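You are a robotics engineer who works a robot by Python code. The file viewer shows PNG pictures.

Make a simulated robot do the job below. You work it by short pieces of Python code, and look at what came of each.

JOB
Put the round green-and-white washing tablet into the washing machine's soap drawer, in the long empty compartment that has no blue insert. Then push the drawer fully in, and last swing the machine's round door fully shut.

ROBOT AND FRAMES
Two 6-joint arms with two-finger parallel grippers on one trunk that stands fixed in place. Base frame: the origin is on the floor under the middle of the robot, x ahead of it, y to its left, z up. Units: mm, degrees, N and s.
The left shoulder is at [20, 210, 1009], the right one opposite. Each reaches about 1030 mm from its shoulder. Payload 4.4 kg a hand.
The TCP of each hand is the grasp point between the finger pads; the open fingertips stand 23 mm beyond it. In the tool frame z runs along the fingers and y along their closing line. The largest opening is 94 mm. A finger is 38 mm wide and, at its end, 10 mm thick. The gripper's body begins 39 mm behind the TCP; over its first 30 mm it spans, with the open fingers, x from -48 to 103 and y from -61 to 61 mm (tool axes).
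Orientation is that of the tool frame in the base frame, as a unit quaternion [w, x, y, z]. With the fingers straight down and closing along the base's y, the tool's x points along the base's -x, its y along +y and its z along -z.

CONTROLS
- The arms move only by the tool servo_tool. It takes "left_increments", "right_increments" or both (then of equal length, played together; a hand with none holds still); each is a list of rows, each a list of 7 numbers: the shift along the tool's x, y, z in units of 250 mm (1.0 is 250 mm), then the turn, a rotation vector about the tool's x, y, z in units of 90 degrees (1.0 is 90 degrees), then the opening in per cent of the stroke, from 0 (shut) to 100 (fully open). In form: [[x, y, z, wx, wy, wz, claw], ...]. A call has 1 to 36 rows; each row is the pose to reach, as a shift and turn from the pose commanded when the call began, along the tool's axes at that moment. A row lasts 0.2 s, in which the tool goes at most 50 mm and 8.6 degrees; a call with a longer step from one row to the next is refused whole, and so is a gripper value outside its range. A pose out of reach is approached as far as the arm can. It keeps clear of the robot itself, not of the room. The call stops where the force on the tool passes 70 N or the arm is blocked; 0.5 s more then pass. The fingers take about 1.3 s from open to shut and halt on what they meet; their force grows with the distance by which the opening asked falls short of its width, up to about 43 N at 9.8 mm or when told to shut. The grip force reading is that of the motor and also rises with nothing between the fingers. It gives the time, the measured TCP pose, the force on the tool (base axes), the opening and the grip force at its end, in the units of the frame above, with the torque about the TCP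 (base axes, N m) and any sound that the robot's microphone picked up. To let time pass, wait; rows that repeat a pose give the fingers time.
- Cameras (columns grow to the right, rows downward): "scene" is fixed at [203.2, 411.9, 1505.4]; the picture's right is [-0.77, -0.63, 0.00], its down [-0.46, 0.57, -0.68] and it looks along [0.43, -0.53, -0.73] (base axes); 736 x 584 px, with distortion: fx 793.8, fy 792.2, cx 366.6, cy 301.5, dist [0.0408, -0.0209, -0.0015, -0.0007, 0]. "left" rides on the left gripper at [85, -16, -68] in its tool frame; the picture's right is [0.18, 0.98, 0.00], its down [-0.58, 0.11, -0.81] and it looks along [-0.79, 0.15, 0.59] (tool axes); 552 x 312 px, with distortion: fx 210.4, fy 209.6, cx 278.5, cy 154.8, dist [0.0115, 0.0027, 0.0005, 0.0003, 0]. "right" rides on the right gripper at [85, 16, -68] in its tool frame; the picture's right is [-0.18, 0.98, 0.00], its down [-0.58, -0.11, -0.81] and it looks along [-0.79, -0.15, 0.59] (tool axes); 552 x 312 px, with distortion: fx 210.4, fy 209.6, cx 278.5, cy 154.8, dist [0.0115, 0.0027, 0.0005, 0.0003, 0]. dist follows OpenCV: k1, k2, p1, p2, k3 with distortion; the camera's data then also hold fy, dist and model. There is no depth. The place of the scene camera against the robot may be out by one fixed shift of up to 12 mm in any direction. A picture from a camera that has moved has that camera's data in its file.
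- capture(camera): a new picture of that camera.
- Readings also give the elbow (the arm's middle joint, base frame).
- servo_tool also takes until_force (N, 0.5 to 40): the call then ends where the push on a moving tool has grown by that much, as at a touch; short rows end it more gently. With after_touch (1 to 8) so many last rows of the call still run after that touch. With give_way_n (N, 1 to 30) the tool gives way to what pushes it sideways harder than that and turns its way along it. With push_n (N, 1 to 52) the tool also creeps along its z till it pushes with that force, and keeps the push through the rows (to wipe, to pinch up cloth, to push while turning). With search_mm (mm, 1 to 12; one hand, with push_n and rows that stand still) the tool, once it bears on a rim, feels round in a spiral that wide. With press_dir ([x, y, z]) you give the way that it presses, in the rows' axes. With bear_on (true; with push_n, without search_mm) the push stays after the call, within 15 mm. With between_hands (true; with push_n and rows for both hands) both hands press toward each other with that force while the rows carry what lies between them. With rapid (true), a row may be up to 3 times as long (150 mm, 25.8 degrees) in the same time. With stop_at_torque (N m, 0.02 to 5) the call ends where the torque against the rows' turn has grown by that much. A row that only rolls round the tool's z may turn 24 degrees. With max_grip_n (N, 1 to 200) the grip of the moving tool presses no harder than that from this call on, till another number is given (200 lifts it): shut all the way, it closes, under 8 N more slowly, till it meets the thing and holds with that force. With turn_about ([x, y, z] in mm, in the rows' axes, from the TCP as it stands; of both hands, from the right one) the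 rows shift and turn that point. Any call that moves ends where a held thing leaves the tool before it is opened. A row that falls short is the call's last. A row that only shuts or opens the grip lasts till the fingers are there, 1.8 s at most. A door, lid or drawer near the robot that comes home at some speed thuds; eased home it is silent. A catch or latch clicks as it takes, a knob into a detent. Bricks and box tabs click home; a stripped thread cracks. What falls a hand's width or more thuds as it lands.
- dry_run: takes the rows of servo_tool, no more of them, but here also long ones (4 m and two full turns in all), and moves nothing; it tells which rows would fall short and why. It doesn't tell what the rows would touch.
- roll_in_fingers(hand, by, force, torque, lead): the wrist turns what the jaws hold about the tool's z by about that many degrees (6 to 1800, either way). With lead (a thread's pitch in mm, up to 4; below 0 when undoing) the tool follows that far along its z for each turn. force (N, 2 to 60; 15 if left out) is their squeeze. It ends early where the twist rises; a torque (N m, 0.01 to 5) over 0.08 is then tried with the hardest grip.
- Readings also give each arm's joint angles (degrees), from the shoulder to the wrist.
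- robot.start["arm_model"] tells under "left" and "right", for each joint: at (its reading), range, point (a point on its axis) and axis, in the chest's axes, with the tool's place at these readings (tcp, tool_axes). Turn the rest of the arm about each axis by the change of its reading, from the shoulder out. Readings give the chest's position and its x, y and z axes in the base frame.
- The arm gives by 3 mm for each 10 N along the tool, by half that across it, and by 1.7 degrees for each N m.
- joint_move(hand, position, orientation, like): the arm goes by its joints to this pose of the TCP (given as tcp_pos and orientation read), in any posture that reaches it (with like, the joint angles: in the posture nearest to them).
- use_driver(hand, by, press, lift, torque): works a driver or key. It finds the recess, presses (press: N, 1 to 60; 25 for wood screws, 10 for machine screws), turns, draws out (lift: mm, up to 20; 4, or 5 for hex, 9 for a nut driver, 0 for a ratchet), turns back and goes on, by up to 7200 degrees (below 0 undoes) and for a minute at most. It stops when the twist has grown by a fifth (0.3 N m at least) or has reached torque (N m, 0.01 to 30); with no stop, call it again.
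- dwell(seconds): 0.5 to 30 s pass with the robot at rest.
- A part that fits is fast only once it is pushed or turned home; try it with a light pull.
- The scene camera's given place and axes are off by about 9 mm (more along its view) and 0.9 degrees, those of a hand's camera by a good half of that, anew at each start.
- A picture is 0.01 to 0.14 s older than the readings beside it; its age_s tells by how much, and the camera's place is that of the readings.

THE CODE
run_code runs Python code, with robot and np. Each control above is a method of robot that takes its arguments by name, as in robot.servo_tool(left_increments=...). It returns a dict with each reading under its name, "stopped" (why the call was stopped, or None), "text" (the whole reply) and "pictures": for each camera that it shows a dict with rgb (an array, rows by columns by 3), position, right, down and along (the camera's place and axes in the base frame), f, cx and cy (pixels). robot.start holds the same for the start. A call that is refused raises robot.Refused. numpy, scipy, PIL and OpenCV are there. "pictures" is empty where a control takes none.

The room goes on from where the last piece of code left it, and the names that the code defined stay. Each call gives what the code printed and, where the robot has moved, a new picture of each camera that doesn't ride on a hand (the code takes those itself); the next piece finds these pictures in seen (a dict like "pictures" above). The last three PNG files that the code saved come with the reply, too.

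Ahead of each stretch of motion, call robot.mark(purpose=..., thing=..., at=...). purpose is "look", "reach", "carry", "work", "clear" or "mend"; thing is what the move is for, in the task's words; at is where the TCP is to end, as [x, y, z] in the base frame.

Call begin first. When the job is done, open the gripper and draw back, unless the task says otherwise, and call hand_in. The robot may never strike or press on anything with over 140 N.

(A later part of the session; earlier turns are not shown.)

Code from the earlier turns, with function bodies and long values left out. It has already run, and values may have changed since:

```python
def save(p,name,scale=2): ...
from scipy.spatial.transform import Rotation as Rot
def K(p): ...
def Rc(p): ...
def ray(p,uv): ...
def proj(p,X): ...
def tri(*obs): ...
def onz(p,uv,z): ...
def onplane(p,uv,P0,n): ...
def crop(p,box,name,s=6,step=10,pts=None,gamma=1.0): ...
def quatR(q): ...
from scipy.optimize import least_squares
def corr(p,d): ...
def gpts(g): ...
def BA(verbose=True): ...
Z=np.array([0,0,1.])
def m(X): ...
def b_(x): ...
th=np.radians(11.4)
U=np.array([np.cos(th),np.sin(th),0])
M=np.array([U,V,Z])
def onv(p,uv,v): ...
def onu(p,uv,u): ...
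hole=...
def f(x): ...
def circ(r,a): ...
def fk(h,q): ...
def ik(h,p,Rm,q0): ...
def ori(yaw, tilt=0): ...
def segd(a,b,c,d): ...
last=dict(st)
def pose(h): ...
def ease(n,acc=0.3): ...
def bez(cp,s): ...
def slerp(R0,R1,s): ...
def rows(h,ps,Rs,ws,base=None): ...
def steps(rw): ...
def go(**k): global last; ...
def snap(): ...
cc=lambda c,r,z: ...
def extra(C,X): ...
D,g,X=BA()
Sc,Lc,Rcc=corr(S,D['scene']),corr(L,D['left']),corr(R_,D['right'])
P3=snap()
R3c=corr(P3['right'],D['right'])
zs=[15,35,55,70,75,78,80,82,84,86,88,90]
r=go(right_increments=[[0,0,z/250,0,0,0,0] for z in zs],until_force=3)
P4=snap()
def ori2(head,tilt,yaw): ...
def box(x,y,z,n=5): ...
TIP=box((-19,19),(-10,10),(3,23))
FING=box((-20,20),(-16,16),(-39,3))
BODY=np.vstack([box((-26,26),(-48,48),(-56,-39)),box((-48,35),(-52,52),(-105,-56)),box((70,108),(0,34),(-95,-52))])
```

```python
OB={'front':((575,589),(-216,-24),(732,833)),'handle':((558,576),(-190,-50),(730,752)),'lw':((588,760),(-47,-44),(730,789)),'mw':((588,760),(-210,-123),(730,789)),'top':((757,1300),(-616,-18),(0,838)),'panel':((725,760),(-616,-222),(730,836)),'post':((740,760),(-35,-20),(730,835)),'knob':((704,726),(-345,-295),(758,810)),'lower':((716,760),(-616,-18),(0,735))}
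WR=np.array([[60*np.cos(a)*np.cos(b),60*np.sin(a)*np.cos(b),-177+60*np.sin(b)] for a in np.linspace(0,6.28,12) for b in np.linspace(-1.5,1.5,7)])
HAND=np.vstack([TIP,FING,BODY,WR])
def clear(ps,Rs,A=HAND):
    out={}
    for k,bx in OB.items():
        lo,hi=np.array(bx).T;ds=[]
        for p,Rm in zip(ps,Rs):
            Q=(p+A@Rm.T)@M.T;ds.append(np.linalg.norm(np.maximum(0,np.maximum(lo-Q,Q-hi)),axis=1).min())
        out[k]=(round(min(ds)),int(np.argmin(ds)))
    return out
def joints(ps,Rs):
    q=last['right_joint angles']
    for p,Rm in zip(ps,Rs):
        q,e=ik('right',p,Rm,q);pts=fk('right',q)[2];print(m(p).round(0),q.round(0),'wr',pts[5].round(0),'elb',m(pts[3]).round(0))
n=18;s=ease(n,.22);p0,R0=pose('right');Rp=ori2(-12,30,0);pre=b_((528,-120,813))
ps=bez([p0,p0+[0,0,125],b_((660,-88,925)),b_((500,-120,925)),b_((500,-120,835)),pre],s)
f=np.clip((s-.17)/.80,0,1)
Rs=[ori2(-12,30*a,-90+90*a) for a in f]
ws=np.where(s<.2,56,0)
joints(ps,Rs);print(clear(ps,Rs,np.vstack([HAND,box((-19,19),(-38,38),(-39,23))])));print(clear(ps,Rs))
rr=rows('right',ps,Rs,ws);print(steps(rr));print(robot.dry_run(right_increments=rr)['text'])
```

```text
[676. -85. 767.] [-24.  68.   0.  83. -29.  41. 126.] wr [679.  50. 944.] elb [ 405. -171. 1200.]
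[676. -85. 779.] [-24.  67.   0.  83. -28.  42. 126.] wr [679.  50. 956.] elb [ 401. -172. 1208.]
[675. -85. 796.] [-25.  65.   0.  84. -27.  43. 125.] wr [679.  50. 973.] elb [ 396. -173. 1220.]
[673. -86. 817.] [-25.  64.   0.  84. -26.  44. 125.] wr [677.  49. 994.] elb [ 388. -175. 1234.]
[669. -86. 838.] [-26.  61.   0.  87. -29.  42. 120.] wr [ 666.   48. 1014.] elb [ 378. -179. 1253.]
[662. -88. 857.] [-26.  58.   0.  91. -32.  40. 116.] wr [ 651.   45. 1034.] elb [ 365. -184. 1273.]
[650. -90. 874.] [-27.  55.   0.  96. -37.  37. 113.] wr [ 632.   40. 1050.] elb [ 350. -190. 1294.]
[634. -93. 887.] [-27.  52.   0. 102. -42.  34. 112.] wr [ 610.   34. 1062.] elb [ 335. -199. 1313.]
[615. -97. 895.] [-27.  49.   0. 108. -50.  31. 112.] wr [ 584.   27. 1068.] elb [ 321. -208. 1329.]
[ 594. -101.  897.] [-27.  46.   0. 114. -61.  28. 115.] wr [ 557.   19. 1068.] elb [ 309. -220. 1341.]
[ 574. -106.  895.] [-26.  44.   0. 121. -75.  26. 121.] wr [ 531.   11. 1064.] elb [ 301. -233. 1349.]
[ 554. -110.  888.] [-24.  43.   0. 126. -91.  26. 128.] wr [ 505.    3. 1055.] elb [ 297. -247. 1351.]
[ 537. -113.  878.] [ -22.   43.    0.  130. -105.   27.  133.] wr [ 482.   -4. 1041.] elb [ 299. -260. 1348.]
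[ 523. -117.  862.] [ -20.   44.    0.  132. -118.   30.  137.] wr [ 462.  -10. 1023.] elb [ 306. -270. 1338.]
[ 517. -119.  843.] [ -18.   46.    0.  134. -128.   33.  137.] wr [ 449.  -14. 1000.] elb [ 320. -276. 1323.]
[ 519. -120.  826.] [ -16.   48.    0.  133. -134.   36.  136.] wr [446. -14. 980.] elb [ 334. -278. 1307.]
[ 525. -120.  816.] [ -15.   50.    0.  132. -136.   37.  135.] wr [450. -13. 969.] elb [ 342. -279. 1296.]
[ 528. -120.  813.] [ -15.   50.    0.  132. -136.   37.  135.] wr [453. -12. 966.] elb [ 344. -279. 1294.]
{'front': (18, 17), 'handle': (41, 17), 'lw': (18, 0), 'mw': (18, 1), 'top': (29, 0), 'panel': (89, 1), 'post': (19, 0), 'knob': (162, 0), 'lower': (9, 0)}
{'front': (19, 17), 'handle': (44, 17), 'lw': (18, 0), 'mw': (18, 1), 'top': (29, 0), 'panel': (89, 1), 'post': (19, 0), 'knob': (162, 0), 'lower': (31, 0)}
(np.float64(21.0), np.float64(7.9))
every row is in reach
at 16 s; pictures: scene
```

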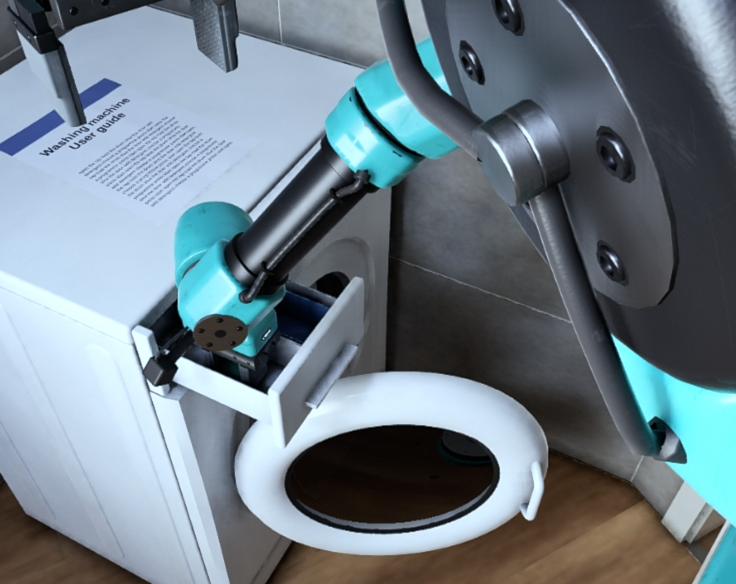

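```python
robot.mark(purpose="clear",thing="washing tablet",at=p0.round(0).tolist())
r=go(right_increments=[[0,0,0,0,0,0,56]])
assert last['right_width']>46
robot.mark(purpose="reach",thing="soap drawer",at=pre.round(0).tolist())
r=go(right_increments=rows('right',ps,Rs,ws))
P5=snap();st5=dict(last)
save(P5['right'],'a.png',2);save(P5['left'],'b.png',2);crop(P5['scene'],(120,200,440,460),'c.png',4,step=20)
```

```text
stopped None
t: 16.6
left_tcp_pos: [584.9, 152.4, 1239.2]
left_orientation: [0.0, 0.121, 0.993, -0.001]
left_contact_force: [-0.6, 0.2, 0.8]
left_mean force: [0.12, -0.05, 0.03]
left_ft_torque: [0.02, -0.01, 0.0]
left_width: 94.3
left_grip_force: 0.2
left_joint angles: [-25.3, 23.2, 0.0, 84.3, -18.2, 81.8, 15.5]
left_elbow: [219.5, 263.5, 1427.0]
right_tcp_pos: [679.4, 50.0, 763.1]
right_orientation: [0.001, 0.635, 0.773, -0.001]
right_contact_force: [0.0, -0.9, 0.3]
right_mean force: [0.09, -0.1, 0.12]
right_ft_torque: [0.02, 0.0, 0.0]
right_width: 52.3
right_grip_force: 0.1
right_joint angles: [-23.6, 68.3, 0.0, 83.3, -29.1, 40.7, 126.8]
right_elbow: [430.3, -85.2, 1196.8]
right joints allow a turn about the tool's z of: [40.0, -300.0]
chest position: [-0.1, -0.1, 1008.5]
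chest axes: [[1.0, 0.0, 0.0], [0.0, 1.0, 0.0], [0.0, 0.0, 1.0]]
R machine [675.9 -85.3 763.1]
stopped None
t: 20.7
left_tcp_pos: [585.0, 152.4, 1239.2]
left_orientation: [0.0, 0.121, 0.993, -0.001]
left_contact_force: [0.4, -0.5, 1.1]
left_ft_torque: [0.01, -0.02, -0.02]
left_width: 94.3
left_grip_force: 0.0
left_joint angles: [-25.3, 23.2, 0.0, 84.3, -18.2, 81.8, 15.5]
left_elbow: [219.5, 263.5, 1427.0]
right_tcp_pos: [539.4, -13.5, 812.4]
right_orientation: [0.257, -0.097, 0.961, -0.027]
right_contact_force: [0.0, 0.3, -0.1]
right_ft_torque: [-0.01, 0.01, -0.02]
right_width: 0.0
right_grip_force: 18.8
right_joint angles: [-15.2, 50.5, 0.0, 132.0, -136.2, 37.4, 135.1]
right_elbow: [391.3, -205.5, 1294.1]
right joints allow a turn about the tool's z of: [30.0, -300.0]
chest position: [-0.1, -0.1, 1008.5]
chest axes: [[1.0, 0.0, 0.0], [0.0, 1.0, 0.0], [0.0, 0.0, 1.0]]
R machine [ 526.1 -119.9  812.4]
at 21 s; pictures: scene, a.png, b.png, c.png
```

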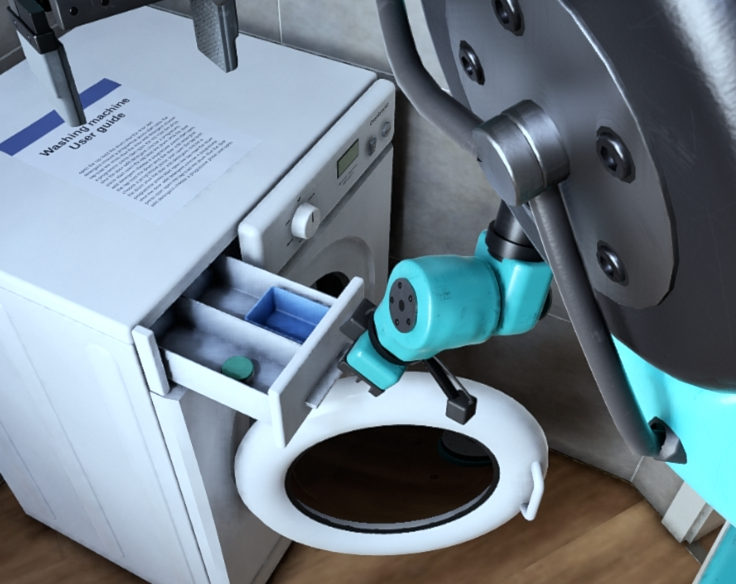

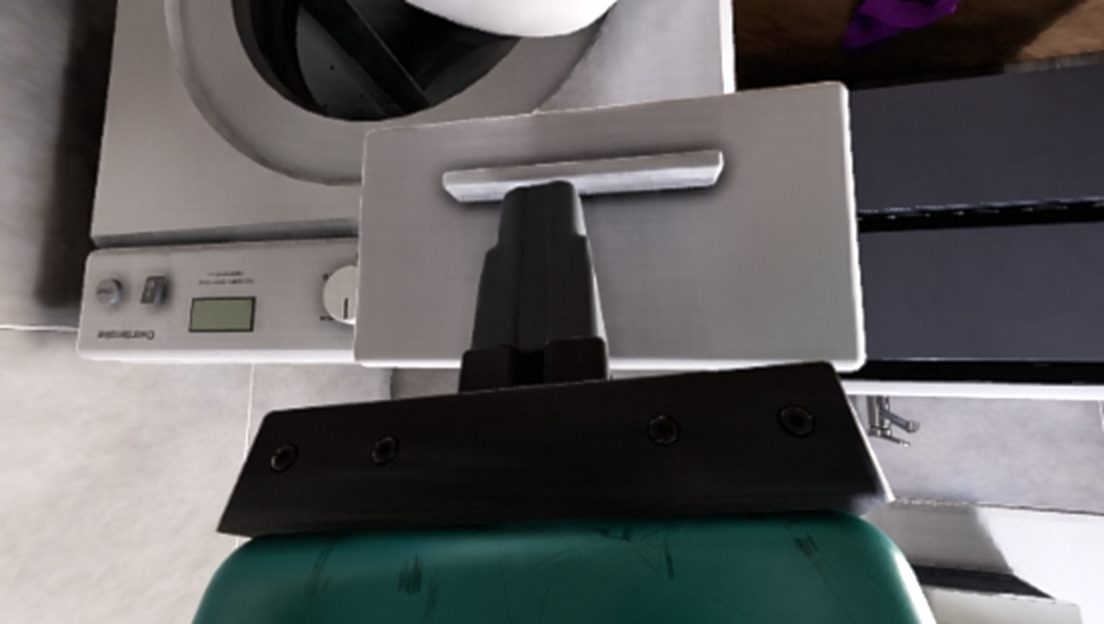

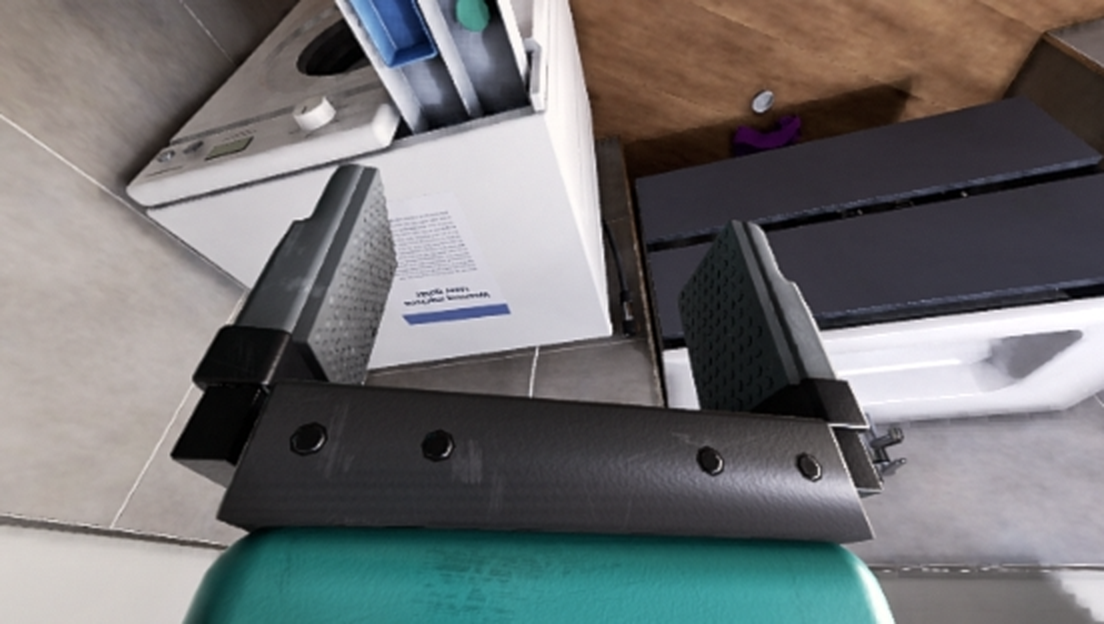

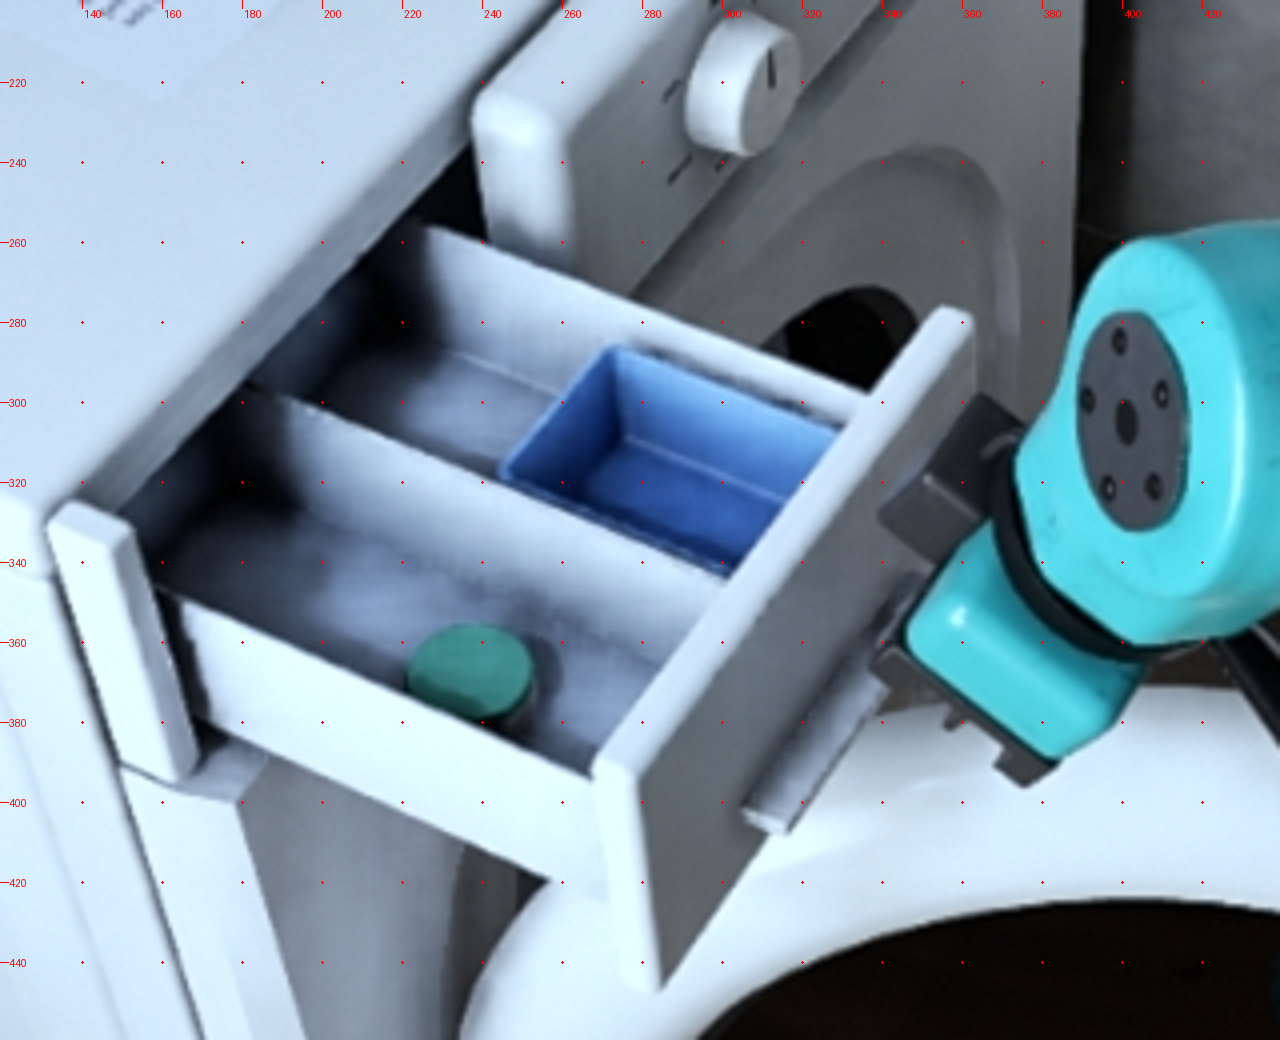

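```python
p0,R0=pose('right')
robot.mark(purpose="work",thing="soap drawer",at=b_((699,-120,812)).round(0).tolist())
us=list(np.linspace(526,686,9)[1:])+[690,693,696,699,702,705,708,711,714]
ps=[p0+U*(u-526.1) for u in us]
r=go(right_increments=rows('right',ps,[R0]*len(ps),0),until_force=24)
P6=snap();st6=dict(last)
save(P6['right'],'a.png',2);crop(P6['left'],(120,0,320,110),'b.png',6);crop(P6['scene'],(100,180,380,440),'c.png',4,step=20)
```

```text
stopped stopped in row 15 (right hand): the force on the tool changed by as much as was asked; the commanded pose now lies on the row's line, as far along as the tool got
t: 28.9
left_tcp_pos: [584.9, 152.6, 1239.2]
left_orientation: [0.0, 0.121, 0.993, -0.001]
left_contact_force: [-0.3, 0.2, 0.5]
left_ft_torque: [0.04, -0.02, 0.0]
left_width: 94.3
left_grip_force: 0.0
left_joint angles: [-25.3, 23.1, 0.0, 84.3, -18.2, 81.8, 15.5]
left_elbow: [222.3, 261.6, 1430.8]
right_tcp_pos: [706.1, 19.9, 814.4]
right_orientation: [0.253, -0.098, 0.962, -0.026]
right_contact_force: [-2.7, 0.5, -0.4]
right_ft_torque: [0.0, 0.01, 0.03]
right_width: 0.0
right_grip_force: 19.1
right_joint angles: [-16.8, 58.9, 0.0, 104.4, -107.1, 26.6, 103.0]
right_elbow: [420.8, -166.3, 1242.3]
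right joints allow a turn about the tool's z of: [60.0, -270.0]
chest position: [-0.1, -0.1, 1008.5]
chest axes: [[1.0, 0.0002, 0.0], [-0.0002, 1.0, 0.0], [0.0, 0.0, 1.0]]
heard: click
stopped in row 15 (right hand): the force on the tool changed by as much as was asked; the commanded pose now lies on the row's line, as far along as the tool got
R machine [ 696.1 -120.1  814.4]
at 29 s; pictures: scene, a.png, b.png, c.png
```

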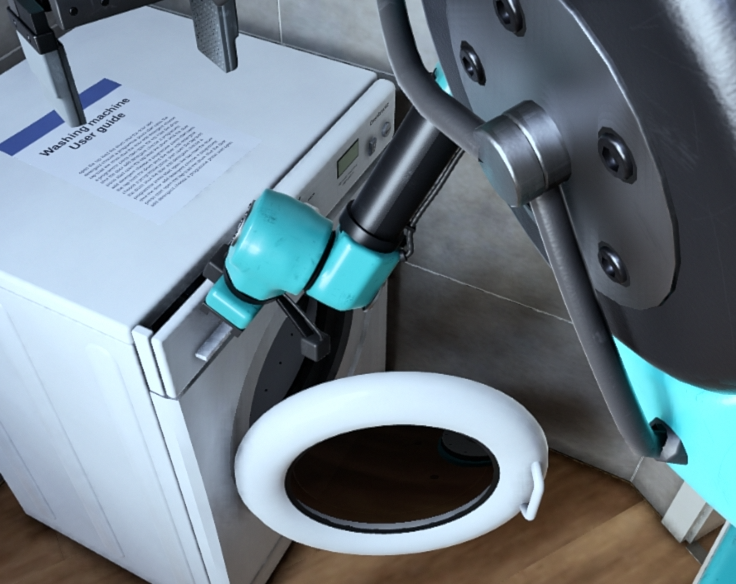

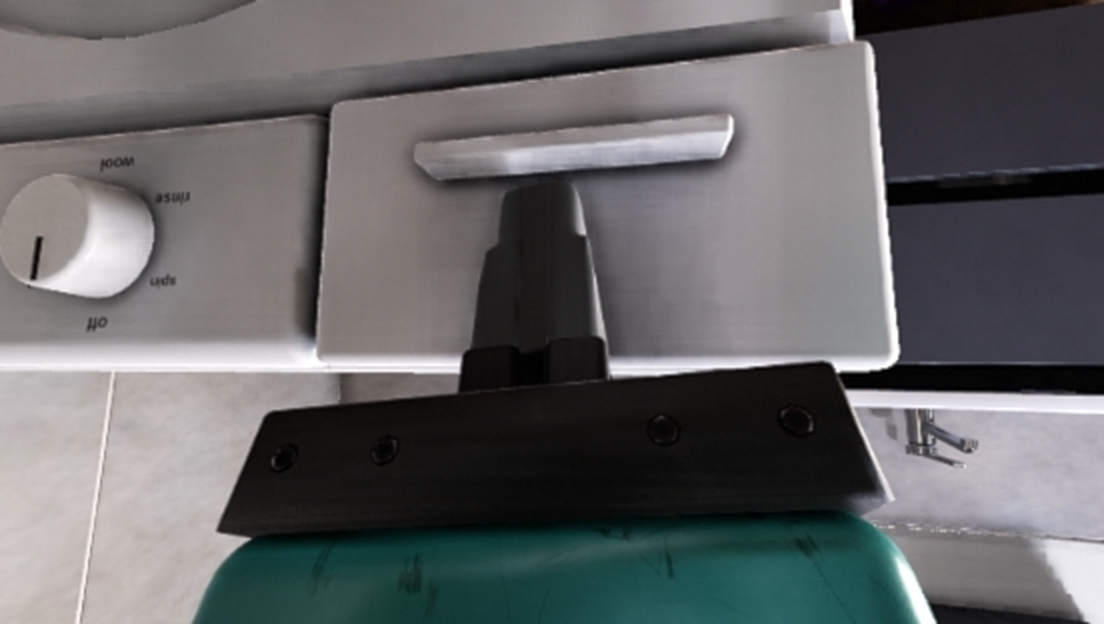

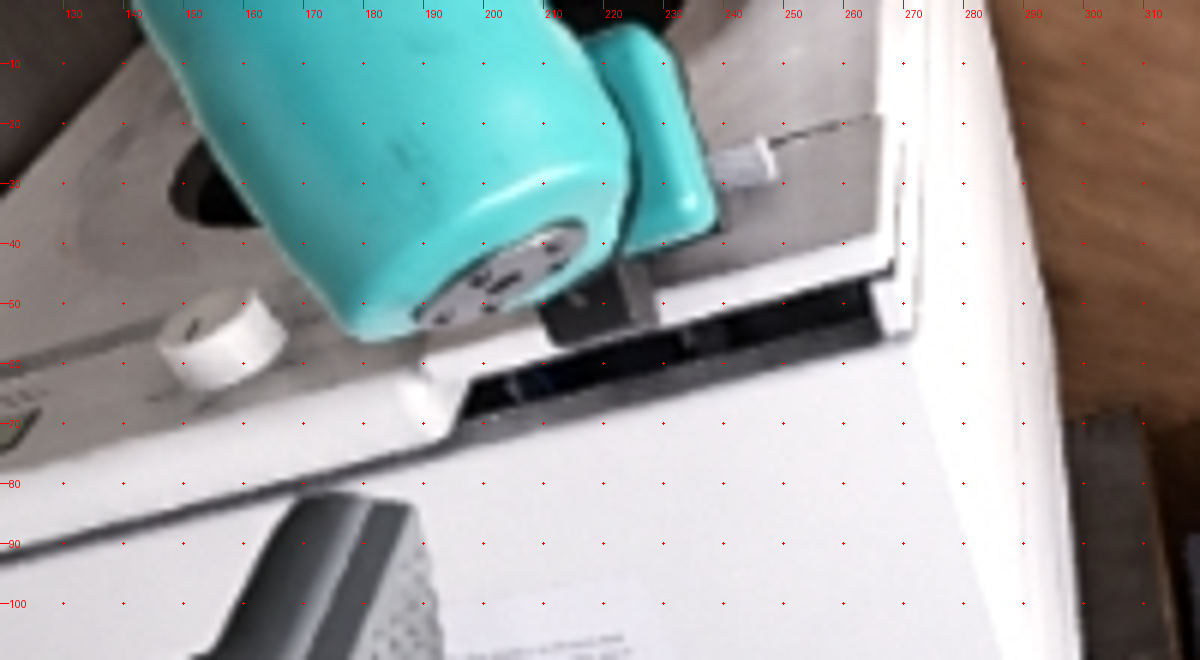

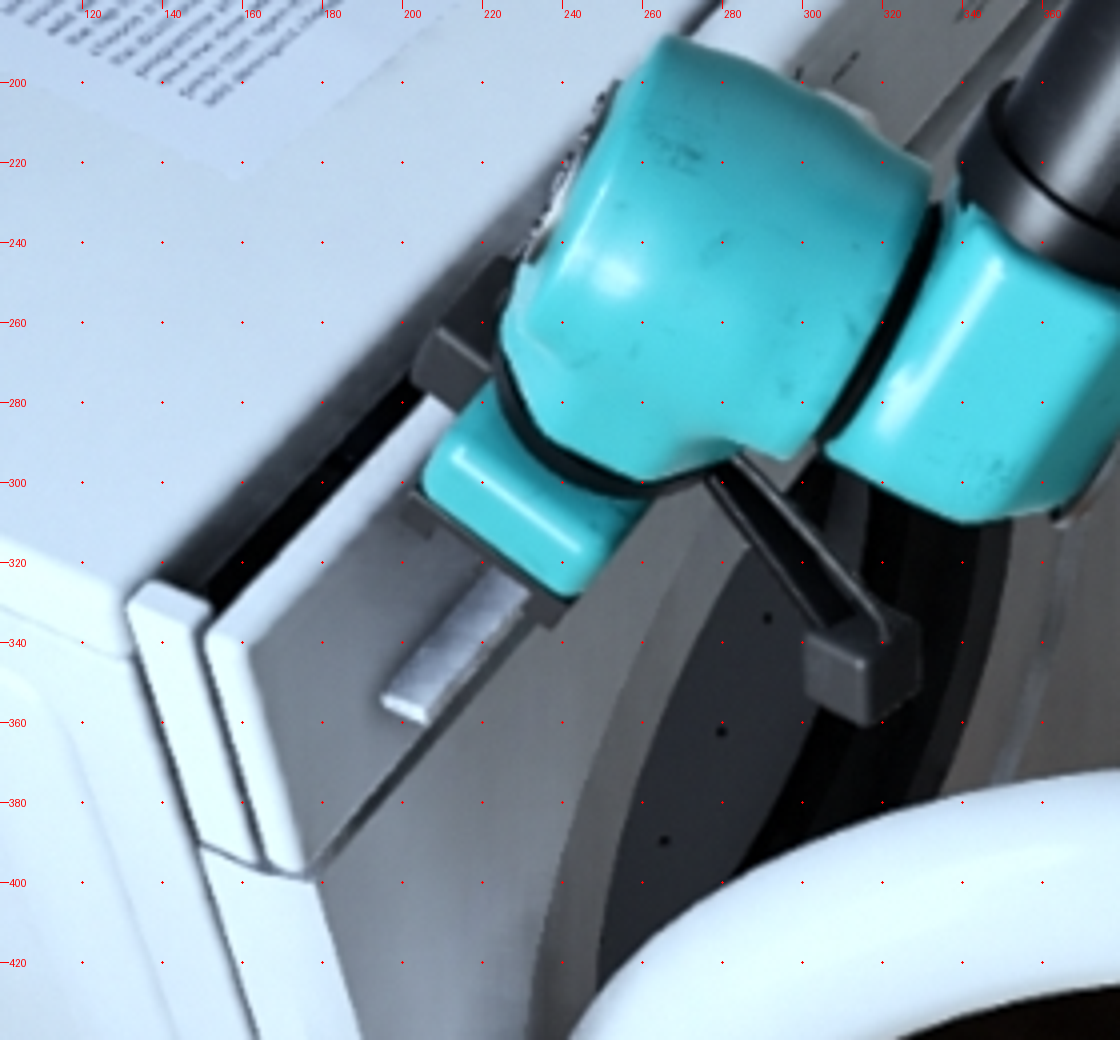

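```python
crop(P5['right'],(40,0,380,130),'a.png',4,gamma=0.8)
crop(P4['right'],(160,0,400,70),'b.png',6)
crop(P6['scene'],(200,340,570,584),'c.png',4)
```

```text
at 29 s; pictures: a.png, b.png, c.png
```

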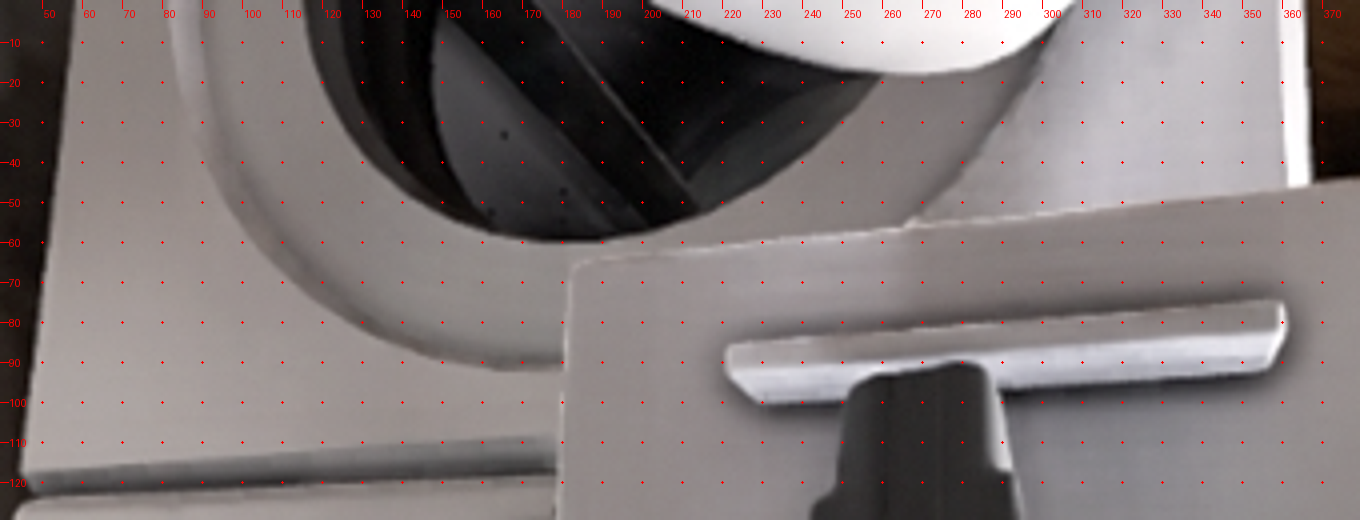

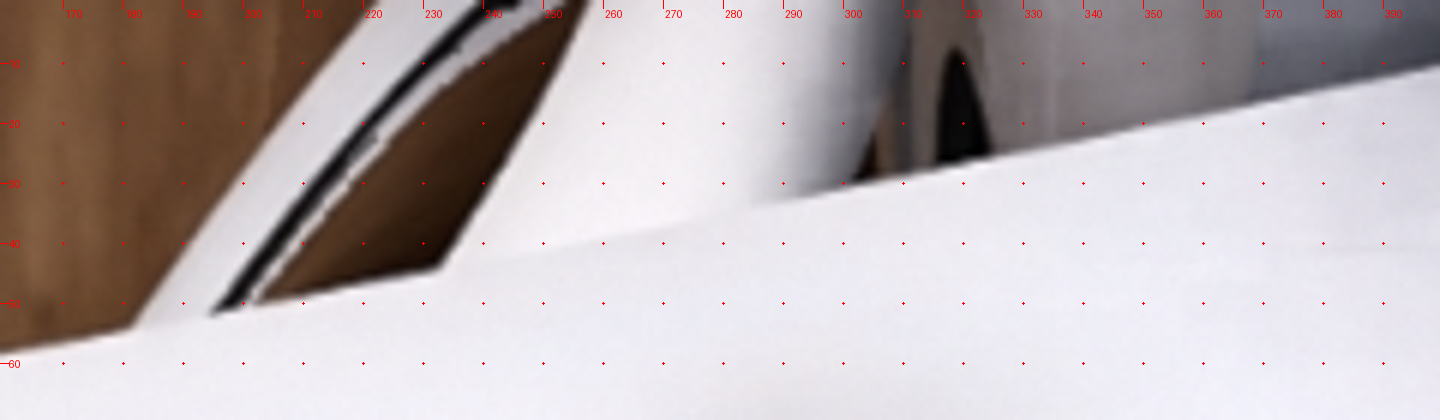

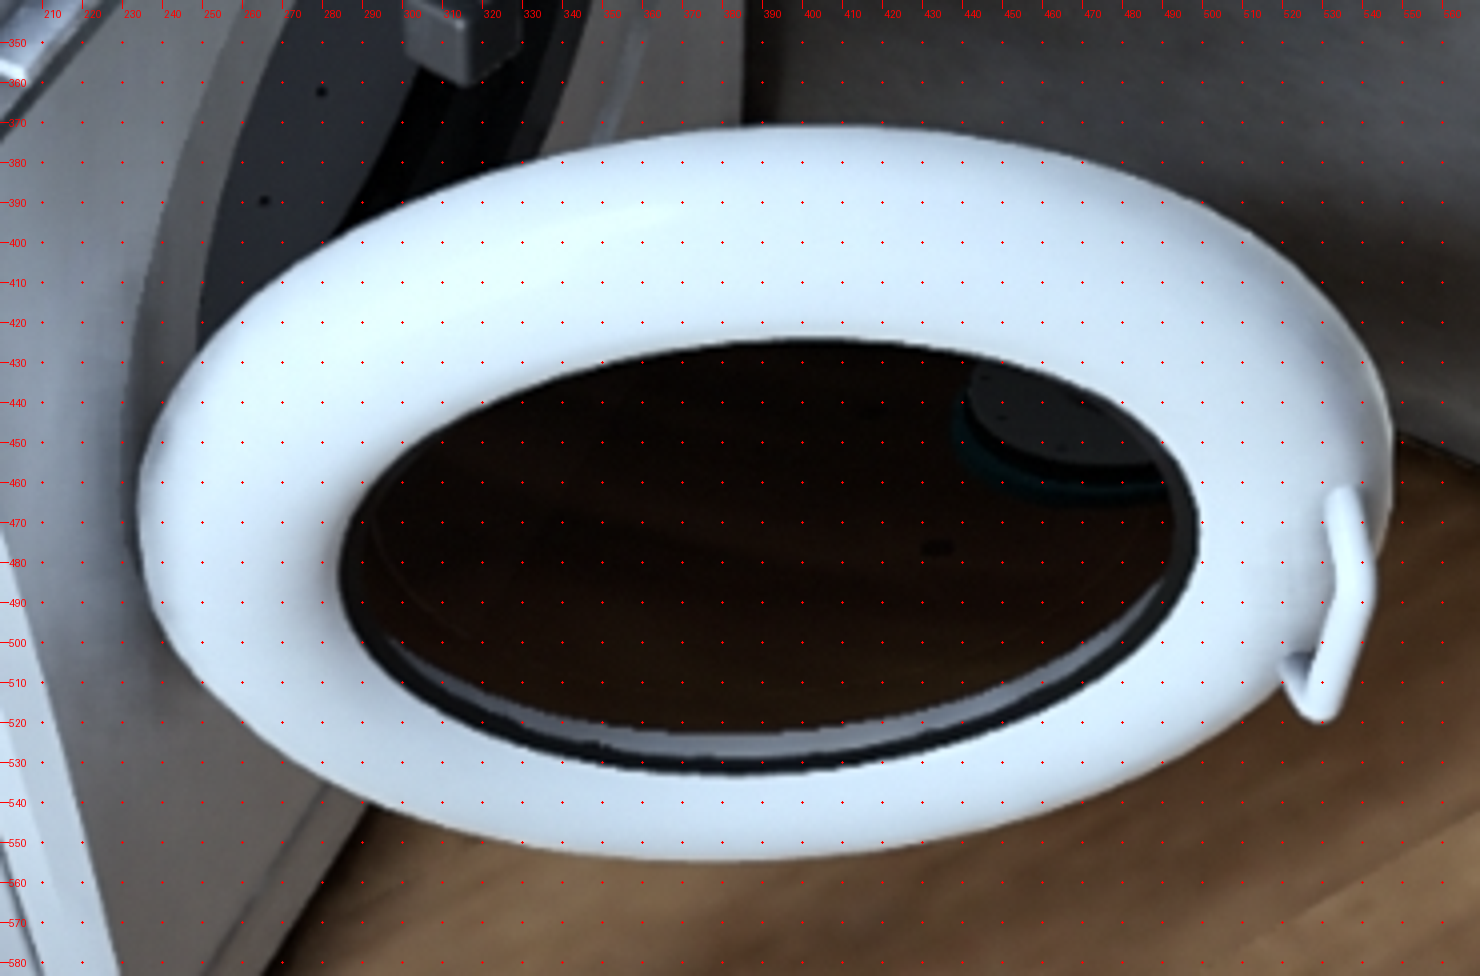

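```python
R4c=corr(P4['right'],D['right']);R5c=corr(P5['right'],D['right'])
cam={'S':Sc,'L':Lc,'R':Rcc,'R5':R5c,'R4':R4c}
hole['R5']=[(115.3,2),(119,20),(131,39.5),(150,53),(180,60),(210,55.5),(240,39),(258,20)]
hole['S']+= [(270,342),(259,367),(251,400),(345.5,342),(340,365)]
def f(x): return [np.hypot(*(M@onplane(cam[k],uv,U*x[0],U))[1:]-x[1:3])-x[3] for k,uvs in hole.items() for uv in uvs]
s=least_squares(f,[735,-316,450,170],diff_step=1e-2);print('hole',s.x.round(1),np.abs(s.fun).mean());HC=s.x
sil={'S':[(250,426.5),(270,408),(300,390.5),(338,378.5),(370,372.5),(405,370.3),(440,372.5),(480,382),(510,396),(530,414),(544,435),(547.7,455),(544,476),(515,514.5),(480,533),(440,547),(400,553.7),(370,554.3),(330,550),(295,541.5),(262,521),(243,500),(234,470),(237,447),(320,438.5),(360,427),(400,424),(440,427.5),(470,436)],
'R5':[(204,0.5),(230,12),(255,17.2),(275,17.5),(295,11.5),(307.5,0.5)],
'R4':[(257,1),(247,21),(233,43),(220.5,1),(200,28),(182,53),(302,28)]}
def sd(x,Q):
    C=x[:3];a=np.radians(x[3]);nn=np.array([-np.cos(a),np.sin(a),0]);d=Q-C;ax=d@nn;rad=np.linalg.norm(d-ax[...,None]*nn,axis=-1)
    return (np.sqrt(((rad-x[4])/x[5])**2+(ax/x[6])**2)-1)*np.sqrt(x[5]*x[6])
tt=np.arange(50,1600,1.)
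RQ=np.array([(lambda o,d:(o+tt[:,None]*d)@M.T)(*ray(cam[k],uv)) for k,uvs in sil.items() for uv in uvs])
s=least_squares(lambda x:np.r_[sd(x,RQ).min(1),(x[2]-HC[2])/3],[518,-200,451,60,195,40,25]);print(s.x.round(1),s.fun.round(1));DX=s.x
a=np.radians(DX[3]);nn=np.array([-np.cos(a),np.sin(a),0]);ee=np.array([-np.sin(a),-np.cos(a),0])
for uc in (705,712,720):
    c0=np.array([uc,HC[1]]);Rr=np.array([[np.cos(a),np.sin(a)],[-np.sin(a),np.cos(a)]])
    print(uc,'hinge',np.linalg.solve(np.eye(2)-Rr,DX[:2]-Rr@c0))
for uv,aa in [((535,463),20),((523,505),20),((538.5,486),50),((529,516),50)]:
    q=m(onplane(Sc,uv,b_(DX[:3]+aa*nn),b_(nn)))-DX[:3];print(aa,q@ee,q[2])
```

```text
hole [ 737.3 -315.9  455.   169.2] 2.277638591366502
[ 519.7 -197.5  461.9   59.9  191.4   39.2   27.8] [  1.6   2.2   2.8   1.7   1.9   2.    2.3   2.1   1.9  -0.1  -0.2  -1.
  -1.2   0.5  -1.8  -0.3   0.6  -0.   -0.7   0.7  -2.9  -2.9  -1.8   1.1
  -0.9   1.2   3.    3.1   1.6   0.5   0.7  -0.5  -1.3  -2.2  -3.9 -12.
  -0.7   0.1   0.8  -0.2   0.3   1.5   2.3]
705 hinge [715.0492323  -96.06248776]
712 hinge [718.5492323  -89.99219558]
720 hinge [722.5492323  -83.05471879]
20 202.45029418548074 49.26952694386017
20 203.25650727040102 -71.3304730561398
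50 203.3123286139922 37.56952694386018
50 203.3487729398239 -49.330473056139795
at 29 s; pictures: none, as the robot has not moved
```

```python
H=np.array([717.,-92,0])
def door_pose(ang,gap=0):
    a=np.radians(ang);nn=np.array([-np.cos(a),np.sin(a),0]);ee=np.array([-np.sin(a),-np.cos(a),0])
    f_=np.clip(1-ang/60,0,1)
    Rm=ori2(-62+26*f_,38,-22+22*f_)
    c=b_(H+367*ee+(36+gap)*nn+[0,0,586]);nb=b_(nn)
    off=Rm@np.array([-17,0,22.]);off=off-nb*(off@nb)-nb*((TIP@Rm.T)@(-nb)).max()
    return c-off,Rm
def doorx(ang):
    a=np.radians(ang);nn=np.array([-np.cos(a),np.sin(a),0]);ee=np.array([-np.sin(a),-np.cos(a),0])
    C=H+224*ee+9*nn+[0,0,458];hd=np.array([C+203*ee+k*nn+[0,0,z] for k in (25,40,55) for z in np.linspace(-55,55,8)])
    return np.r_[C,ang,192,39,28],hd
def dclear(p,Rm,ang,A):
    x,hd=doorx(ang);Q=(p+A@Rm.T)@M.T
    return round(sd(x,Q).min()),round(np.linalg.norm(Q[:,None]-hd[None],axis=2).min()-8)
pd,Rd=door_pose(60,32);p0,R0=pose('right')
n=17;s=ease(n,.25)
ps=bez([p0,b_((560,-115,825)),b_((380,-100,760)),b_((330,-130,600)),pd],s);Rs=slerp(R0,Rd,(s-.08)/.87)
joints(ps,Rs);print([dclear(p,Rm,60,HAND) for p,Rm in zip(ps,Rs)])
rr=rows('right',ps,Rs,0);print(steps(rr));print(robot.dry_run(right_increments=rr)['text'])
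angs=np.linspace(60,0,9);arc=[door_pose(a) for a in angs]
joints([a[0] for a in arc],[a[1] for a in arc]);print([(dclear(*a,g_,TIP),dclear(*a,g_,np.vstack([BODY,WR]))) for a,g_ in zip(arc,angs)])
print(clear([a[0] for a in arc],[a[1] for a in arc]))
print(robot.dry_run(right_increments=rr+rows('right',[a[0] for a in arc],[a[1] for a in arc],0))['text'])
```

```text
[ 690. -120.  815.] [ -17.   58.    0.  106. -109.   27.  105.] wr [613.  19. 969.] elb [ 380. -249. 1248.]
[ 672. -119.  815.] [ -17.   57.    0.  109. -113.   28.  109.] wr [595.  16. 969.] elb [ 375. -253. 1255.]
[ 644. -118.  814.] [ -17.   56.    0.  113. -117.   30.  114.] wr [568.  15. 968.] elb [ 369. -256. 1264.]
[ 612. -116.  811.] [ -17.   55.    0.  119. -119.   33.  120.] wr [535.  17. 964.] elb [ 364. -254. 1272.]
[ 578. -115.  804.] [ -18.   54.    0.  123. -121.   37.  126.] wr [503.  19. 957.] elb [ 361. -250. 1276.]
[ 545. -114.  794.] [ -19.   55.    0.  128. -122.   42.  131.] wr [471.  20. 946.] elb [ 362. -244. 1276.]
[ 513. -114.  781.] [ -20.   56.    0.  132. -123.   46.  137.] wr [440.  21. 933.] elb [ 366. -236. 1272.]
[ 482. -114.  765.] [ -20.   57.    0.  135. -124.   50.  142.] wr [411.  22. 916.] elb [ 373. -228. 1262.]
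[ 453. -116.  747.] [ -20.   60.    0.  138. -125.   54.  147.] wr [384.  22. 897.] elb [ 383. -218. 1246.]
[ 426. -119.  726.] [ -20.   63.    0.  140. -125.   58.  152.] wr [360.  20. 874.] elb [ 395. -208. 1224.]
[ 401. -124.  703.] [ -20.   67.    0.  142. -125.   62.  157.] wr [338.  18. 849.] elb [ 408. -201. 1196.]
[ 379. -130.  677.] [ -19.   71.    0.  143. -126.   65.  161.] wr [320.  13. 822.] elb [ 421. -197. 1163.]
[ 360. -141.  650.] [ -17.   76.    0.  142. -126.   69.  164.] wr [306.   6. 793.] elb [ 433. -200. 1125.]
[ 346. -155.  624.] [ -13.   80.    0.  142. -126.   73.  166.] wr [299.  -4. 765.] elb [ 441. -214. 1087.]
[ 340. -173.  604.] [  -9.   82.    0.  141. -127.   76.  166.] wr [299. -18. 744.] elb [ 444. -239. 1057.]
[ 340. -189.  596.] [  -5.   83.    0.  140. -130.   78.  164.] wr [302. -34. 736.] elb [ 442. -268. 1042.]
[ 341. -195.  595.] [  -4.   82.    0.  140. -131.   79.  163.] wr [304. -39. 735.] elb [ 441. -279. 1040.]
[(118, 404), (116, 393), (106, 378), (95, 361), (88, 343), (85, 325), (85, 308), (83, 290), (82, 264), (83, 234), (84, 204), (85, 173), (83, 142), (75, 111), (60, 84), (44, 68), (37, 64)]
(np.float64(34.5), np.float64(2.6))
every row is in reach
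[ 357. -223.  595.] [   1.   80.    0.  139. -134.   79.  159.] wr [325. -63. 735.] elb [ 433. -322. 1041.]
[ 379. -267.  595.] [   9.   77.    0.  137. -141.   79.  150.] wr [ 350. -107.  735.] elb [ 411. -388. 1041.]
[ 406. -308.  595.] [  15.   74.    0.  134. -146.   76.  142.] wr [ 380. -146.  735.] elb [ 388. -435. 1048.]
[ 438. -346.  595.] [  18.   72.    0.  129. -150.   71.  135.] wr [ 415. -181.  735.] elb [ 369. -464. 1059.]
[ 475. -378.  595.] [  20.   70.    0.  123. -153.   64.  130.] wr [ 454. -211.  735.] elb [ 357. -480. 1067.]
[ 516. -406.  595.] [  21.   69.    0.  117. -154.   57.  125.] wr [ 496. -234.  735.] elb [ 352. -486. 1072.]
[ 560. -428.  595.] [  21.   69.    0.  109. -154.   50.  120.] wr [ 540. -252.  734.] elb [ 352. -486. 1071.]
[ 606. -443.  595.] [  21.   71.    0.  101. -152.   43.  115.] wr [ 585. -264.  734.] elb [ 358. -480. 1064.]
[ 652. -453.  595.] [  19.   72.    0.   93. -150.   36.  110.] wr [ 630. -270.  734.] elb [ 366. -470. 1052.]
[((-1, 58), (45, 107)), ((0, 59), (45, 109)), ((0, 60), (44, 110)), ((0, 60), (41, 112)), ((0, 61), (38, 114)), ((0, 62), (32, 115)), ((-1, 64), (25, 117)), ((-1, 65), (17, 119)), ((0, 67), (11, 122))]
{'front': (110, 6), 'handle': (122, 5), 'lw': (222, 0), 'mw': (121, 7), 'top': (76, 8), 'panel': (81, 8), 'post': (337, 8), 'knob': (91, 8), 'lower': (35, 8)}
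every row is in reach
at 29 s; pictures: scene
```

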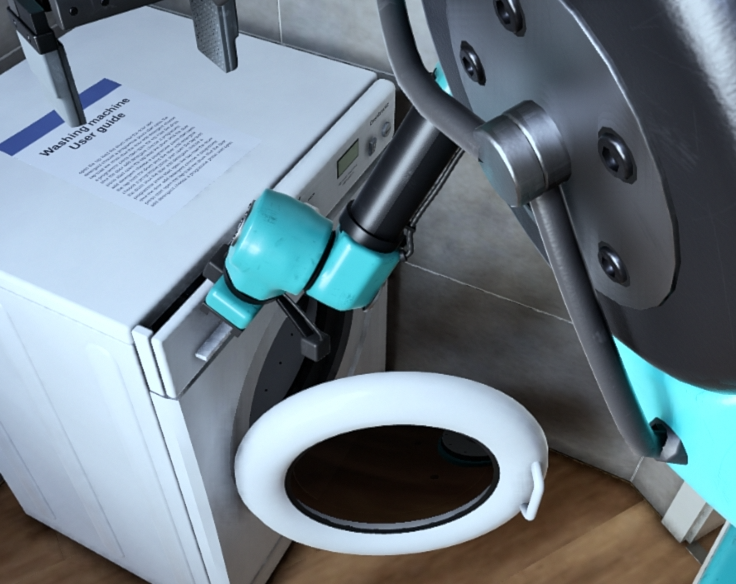

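```python
robot.mark(purpose="reach",thing="round door",at=pd.round(0).tolist())
r=go(right_increments=rr)
P7=snap();st7=dict(last);R7c=corr(P7['right'],D['right'])
def ringpts(ang,r=192,a_=28):
    x,hd=doorx(ang);a=np.radians(ang);nn=np.array([-np.cos(a),np.sin(a),0]);ee=np.array([-np.sin(a),-np.cos(a),0]);t=np.linspace(0,2*np.pi,90)
    return (x[:3]+a_*nn+r*(np.outer(np.cos(t),ee)+np.outer(np.sin(t),Z)))@M
def vis(c,Q):
    Q=Q[((Q-c['position'])@c['along'])>20];return proj(c,Q)
crop(P7['right'],(0,0,552,312),'a.png',3,step=40,pts=vis(R7c,np.vstack([ringpts(60),ringpts(60,231,0),ringpts(60,156,12)])))
crop(P7['scene'],(100,150,400,440),'b.png',4,step=20)
print(vis(R7c,np.array([b_((350,-660,1070)),b_((350,-660,800)),b_((550,-660,1070))])))
```

```text
stopped None
t: 32.7
left_tcp_pos: [584.9, 152.4, 1239.2]
left_orientation: [0.0, 0.121, 0.993, -0.001]
left_contact_force: [-0.2, -0.1, -0.3]
left_ft_torque: [0.01, -0.03, 0.0]
left_width: 94.3
left_grip_force: 0.1
left_joint angles: [-25.3, 23.1, 0.0, 84.3, -18.2, 81.8, 15.5]
left_elbow: [222.3, 261.6, 1430.8]
right_tcp_pos: [375.6, -121.0, 590.9]
right_orientation: [0.233, 0.09, 0.94, -0.231]
right_contact_force: [0.2, 0.0, -0.3]
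right_ft_torque: [-0.02, 0.0, -0.04]
right_width: 0.0
right_grip_force: 19.0
right_joint angles: [-3.9, 83.0, 0.0, 139.3, -130.9, 79.0, 163.7]
right_elbow: [489.2, -185.5, 1035.8]
right joints allow a turn about the tool's z of: [0.0, -330.0]
chest position: [-0.1, -0.1, 1008.5]
chest axes: [[1.0, 0.0, 0.0], [0.0, 1.0, 0.0], [0.0, 0.0, 1.0]]
R machine [ 344.3 -192.9  590.9]
[[  7.49964208 351.65359841]
 [ 59.96841544 206.44416478]
 [135.3342238  307.03449959]]
at 33 s; pictures: scene, a.png, b.png
```

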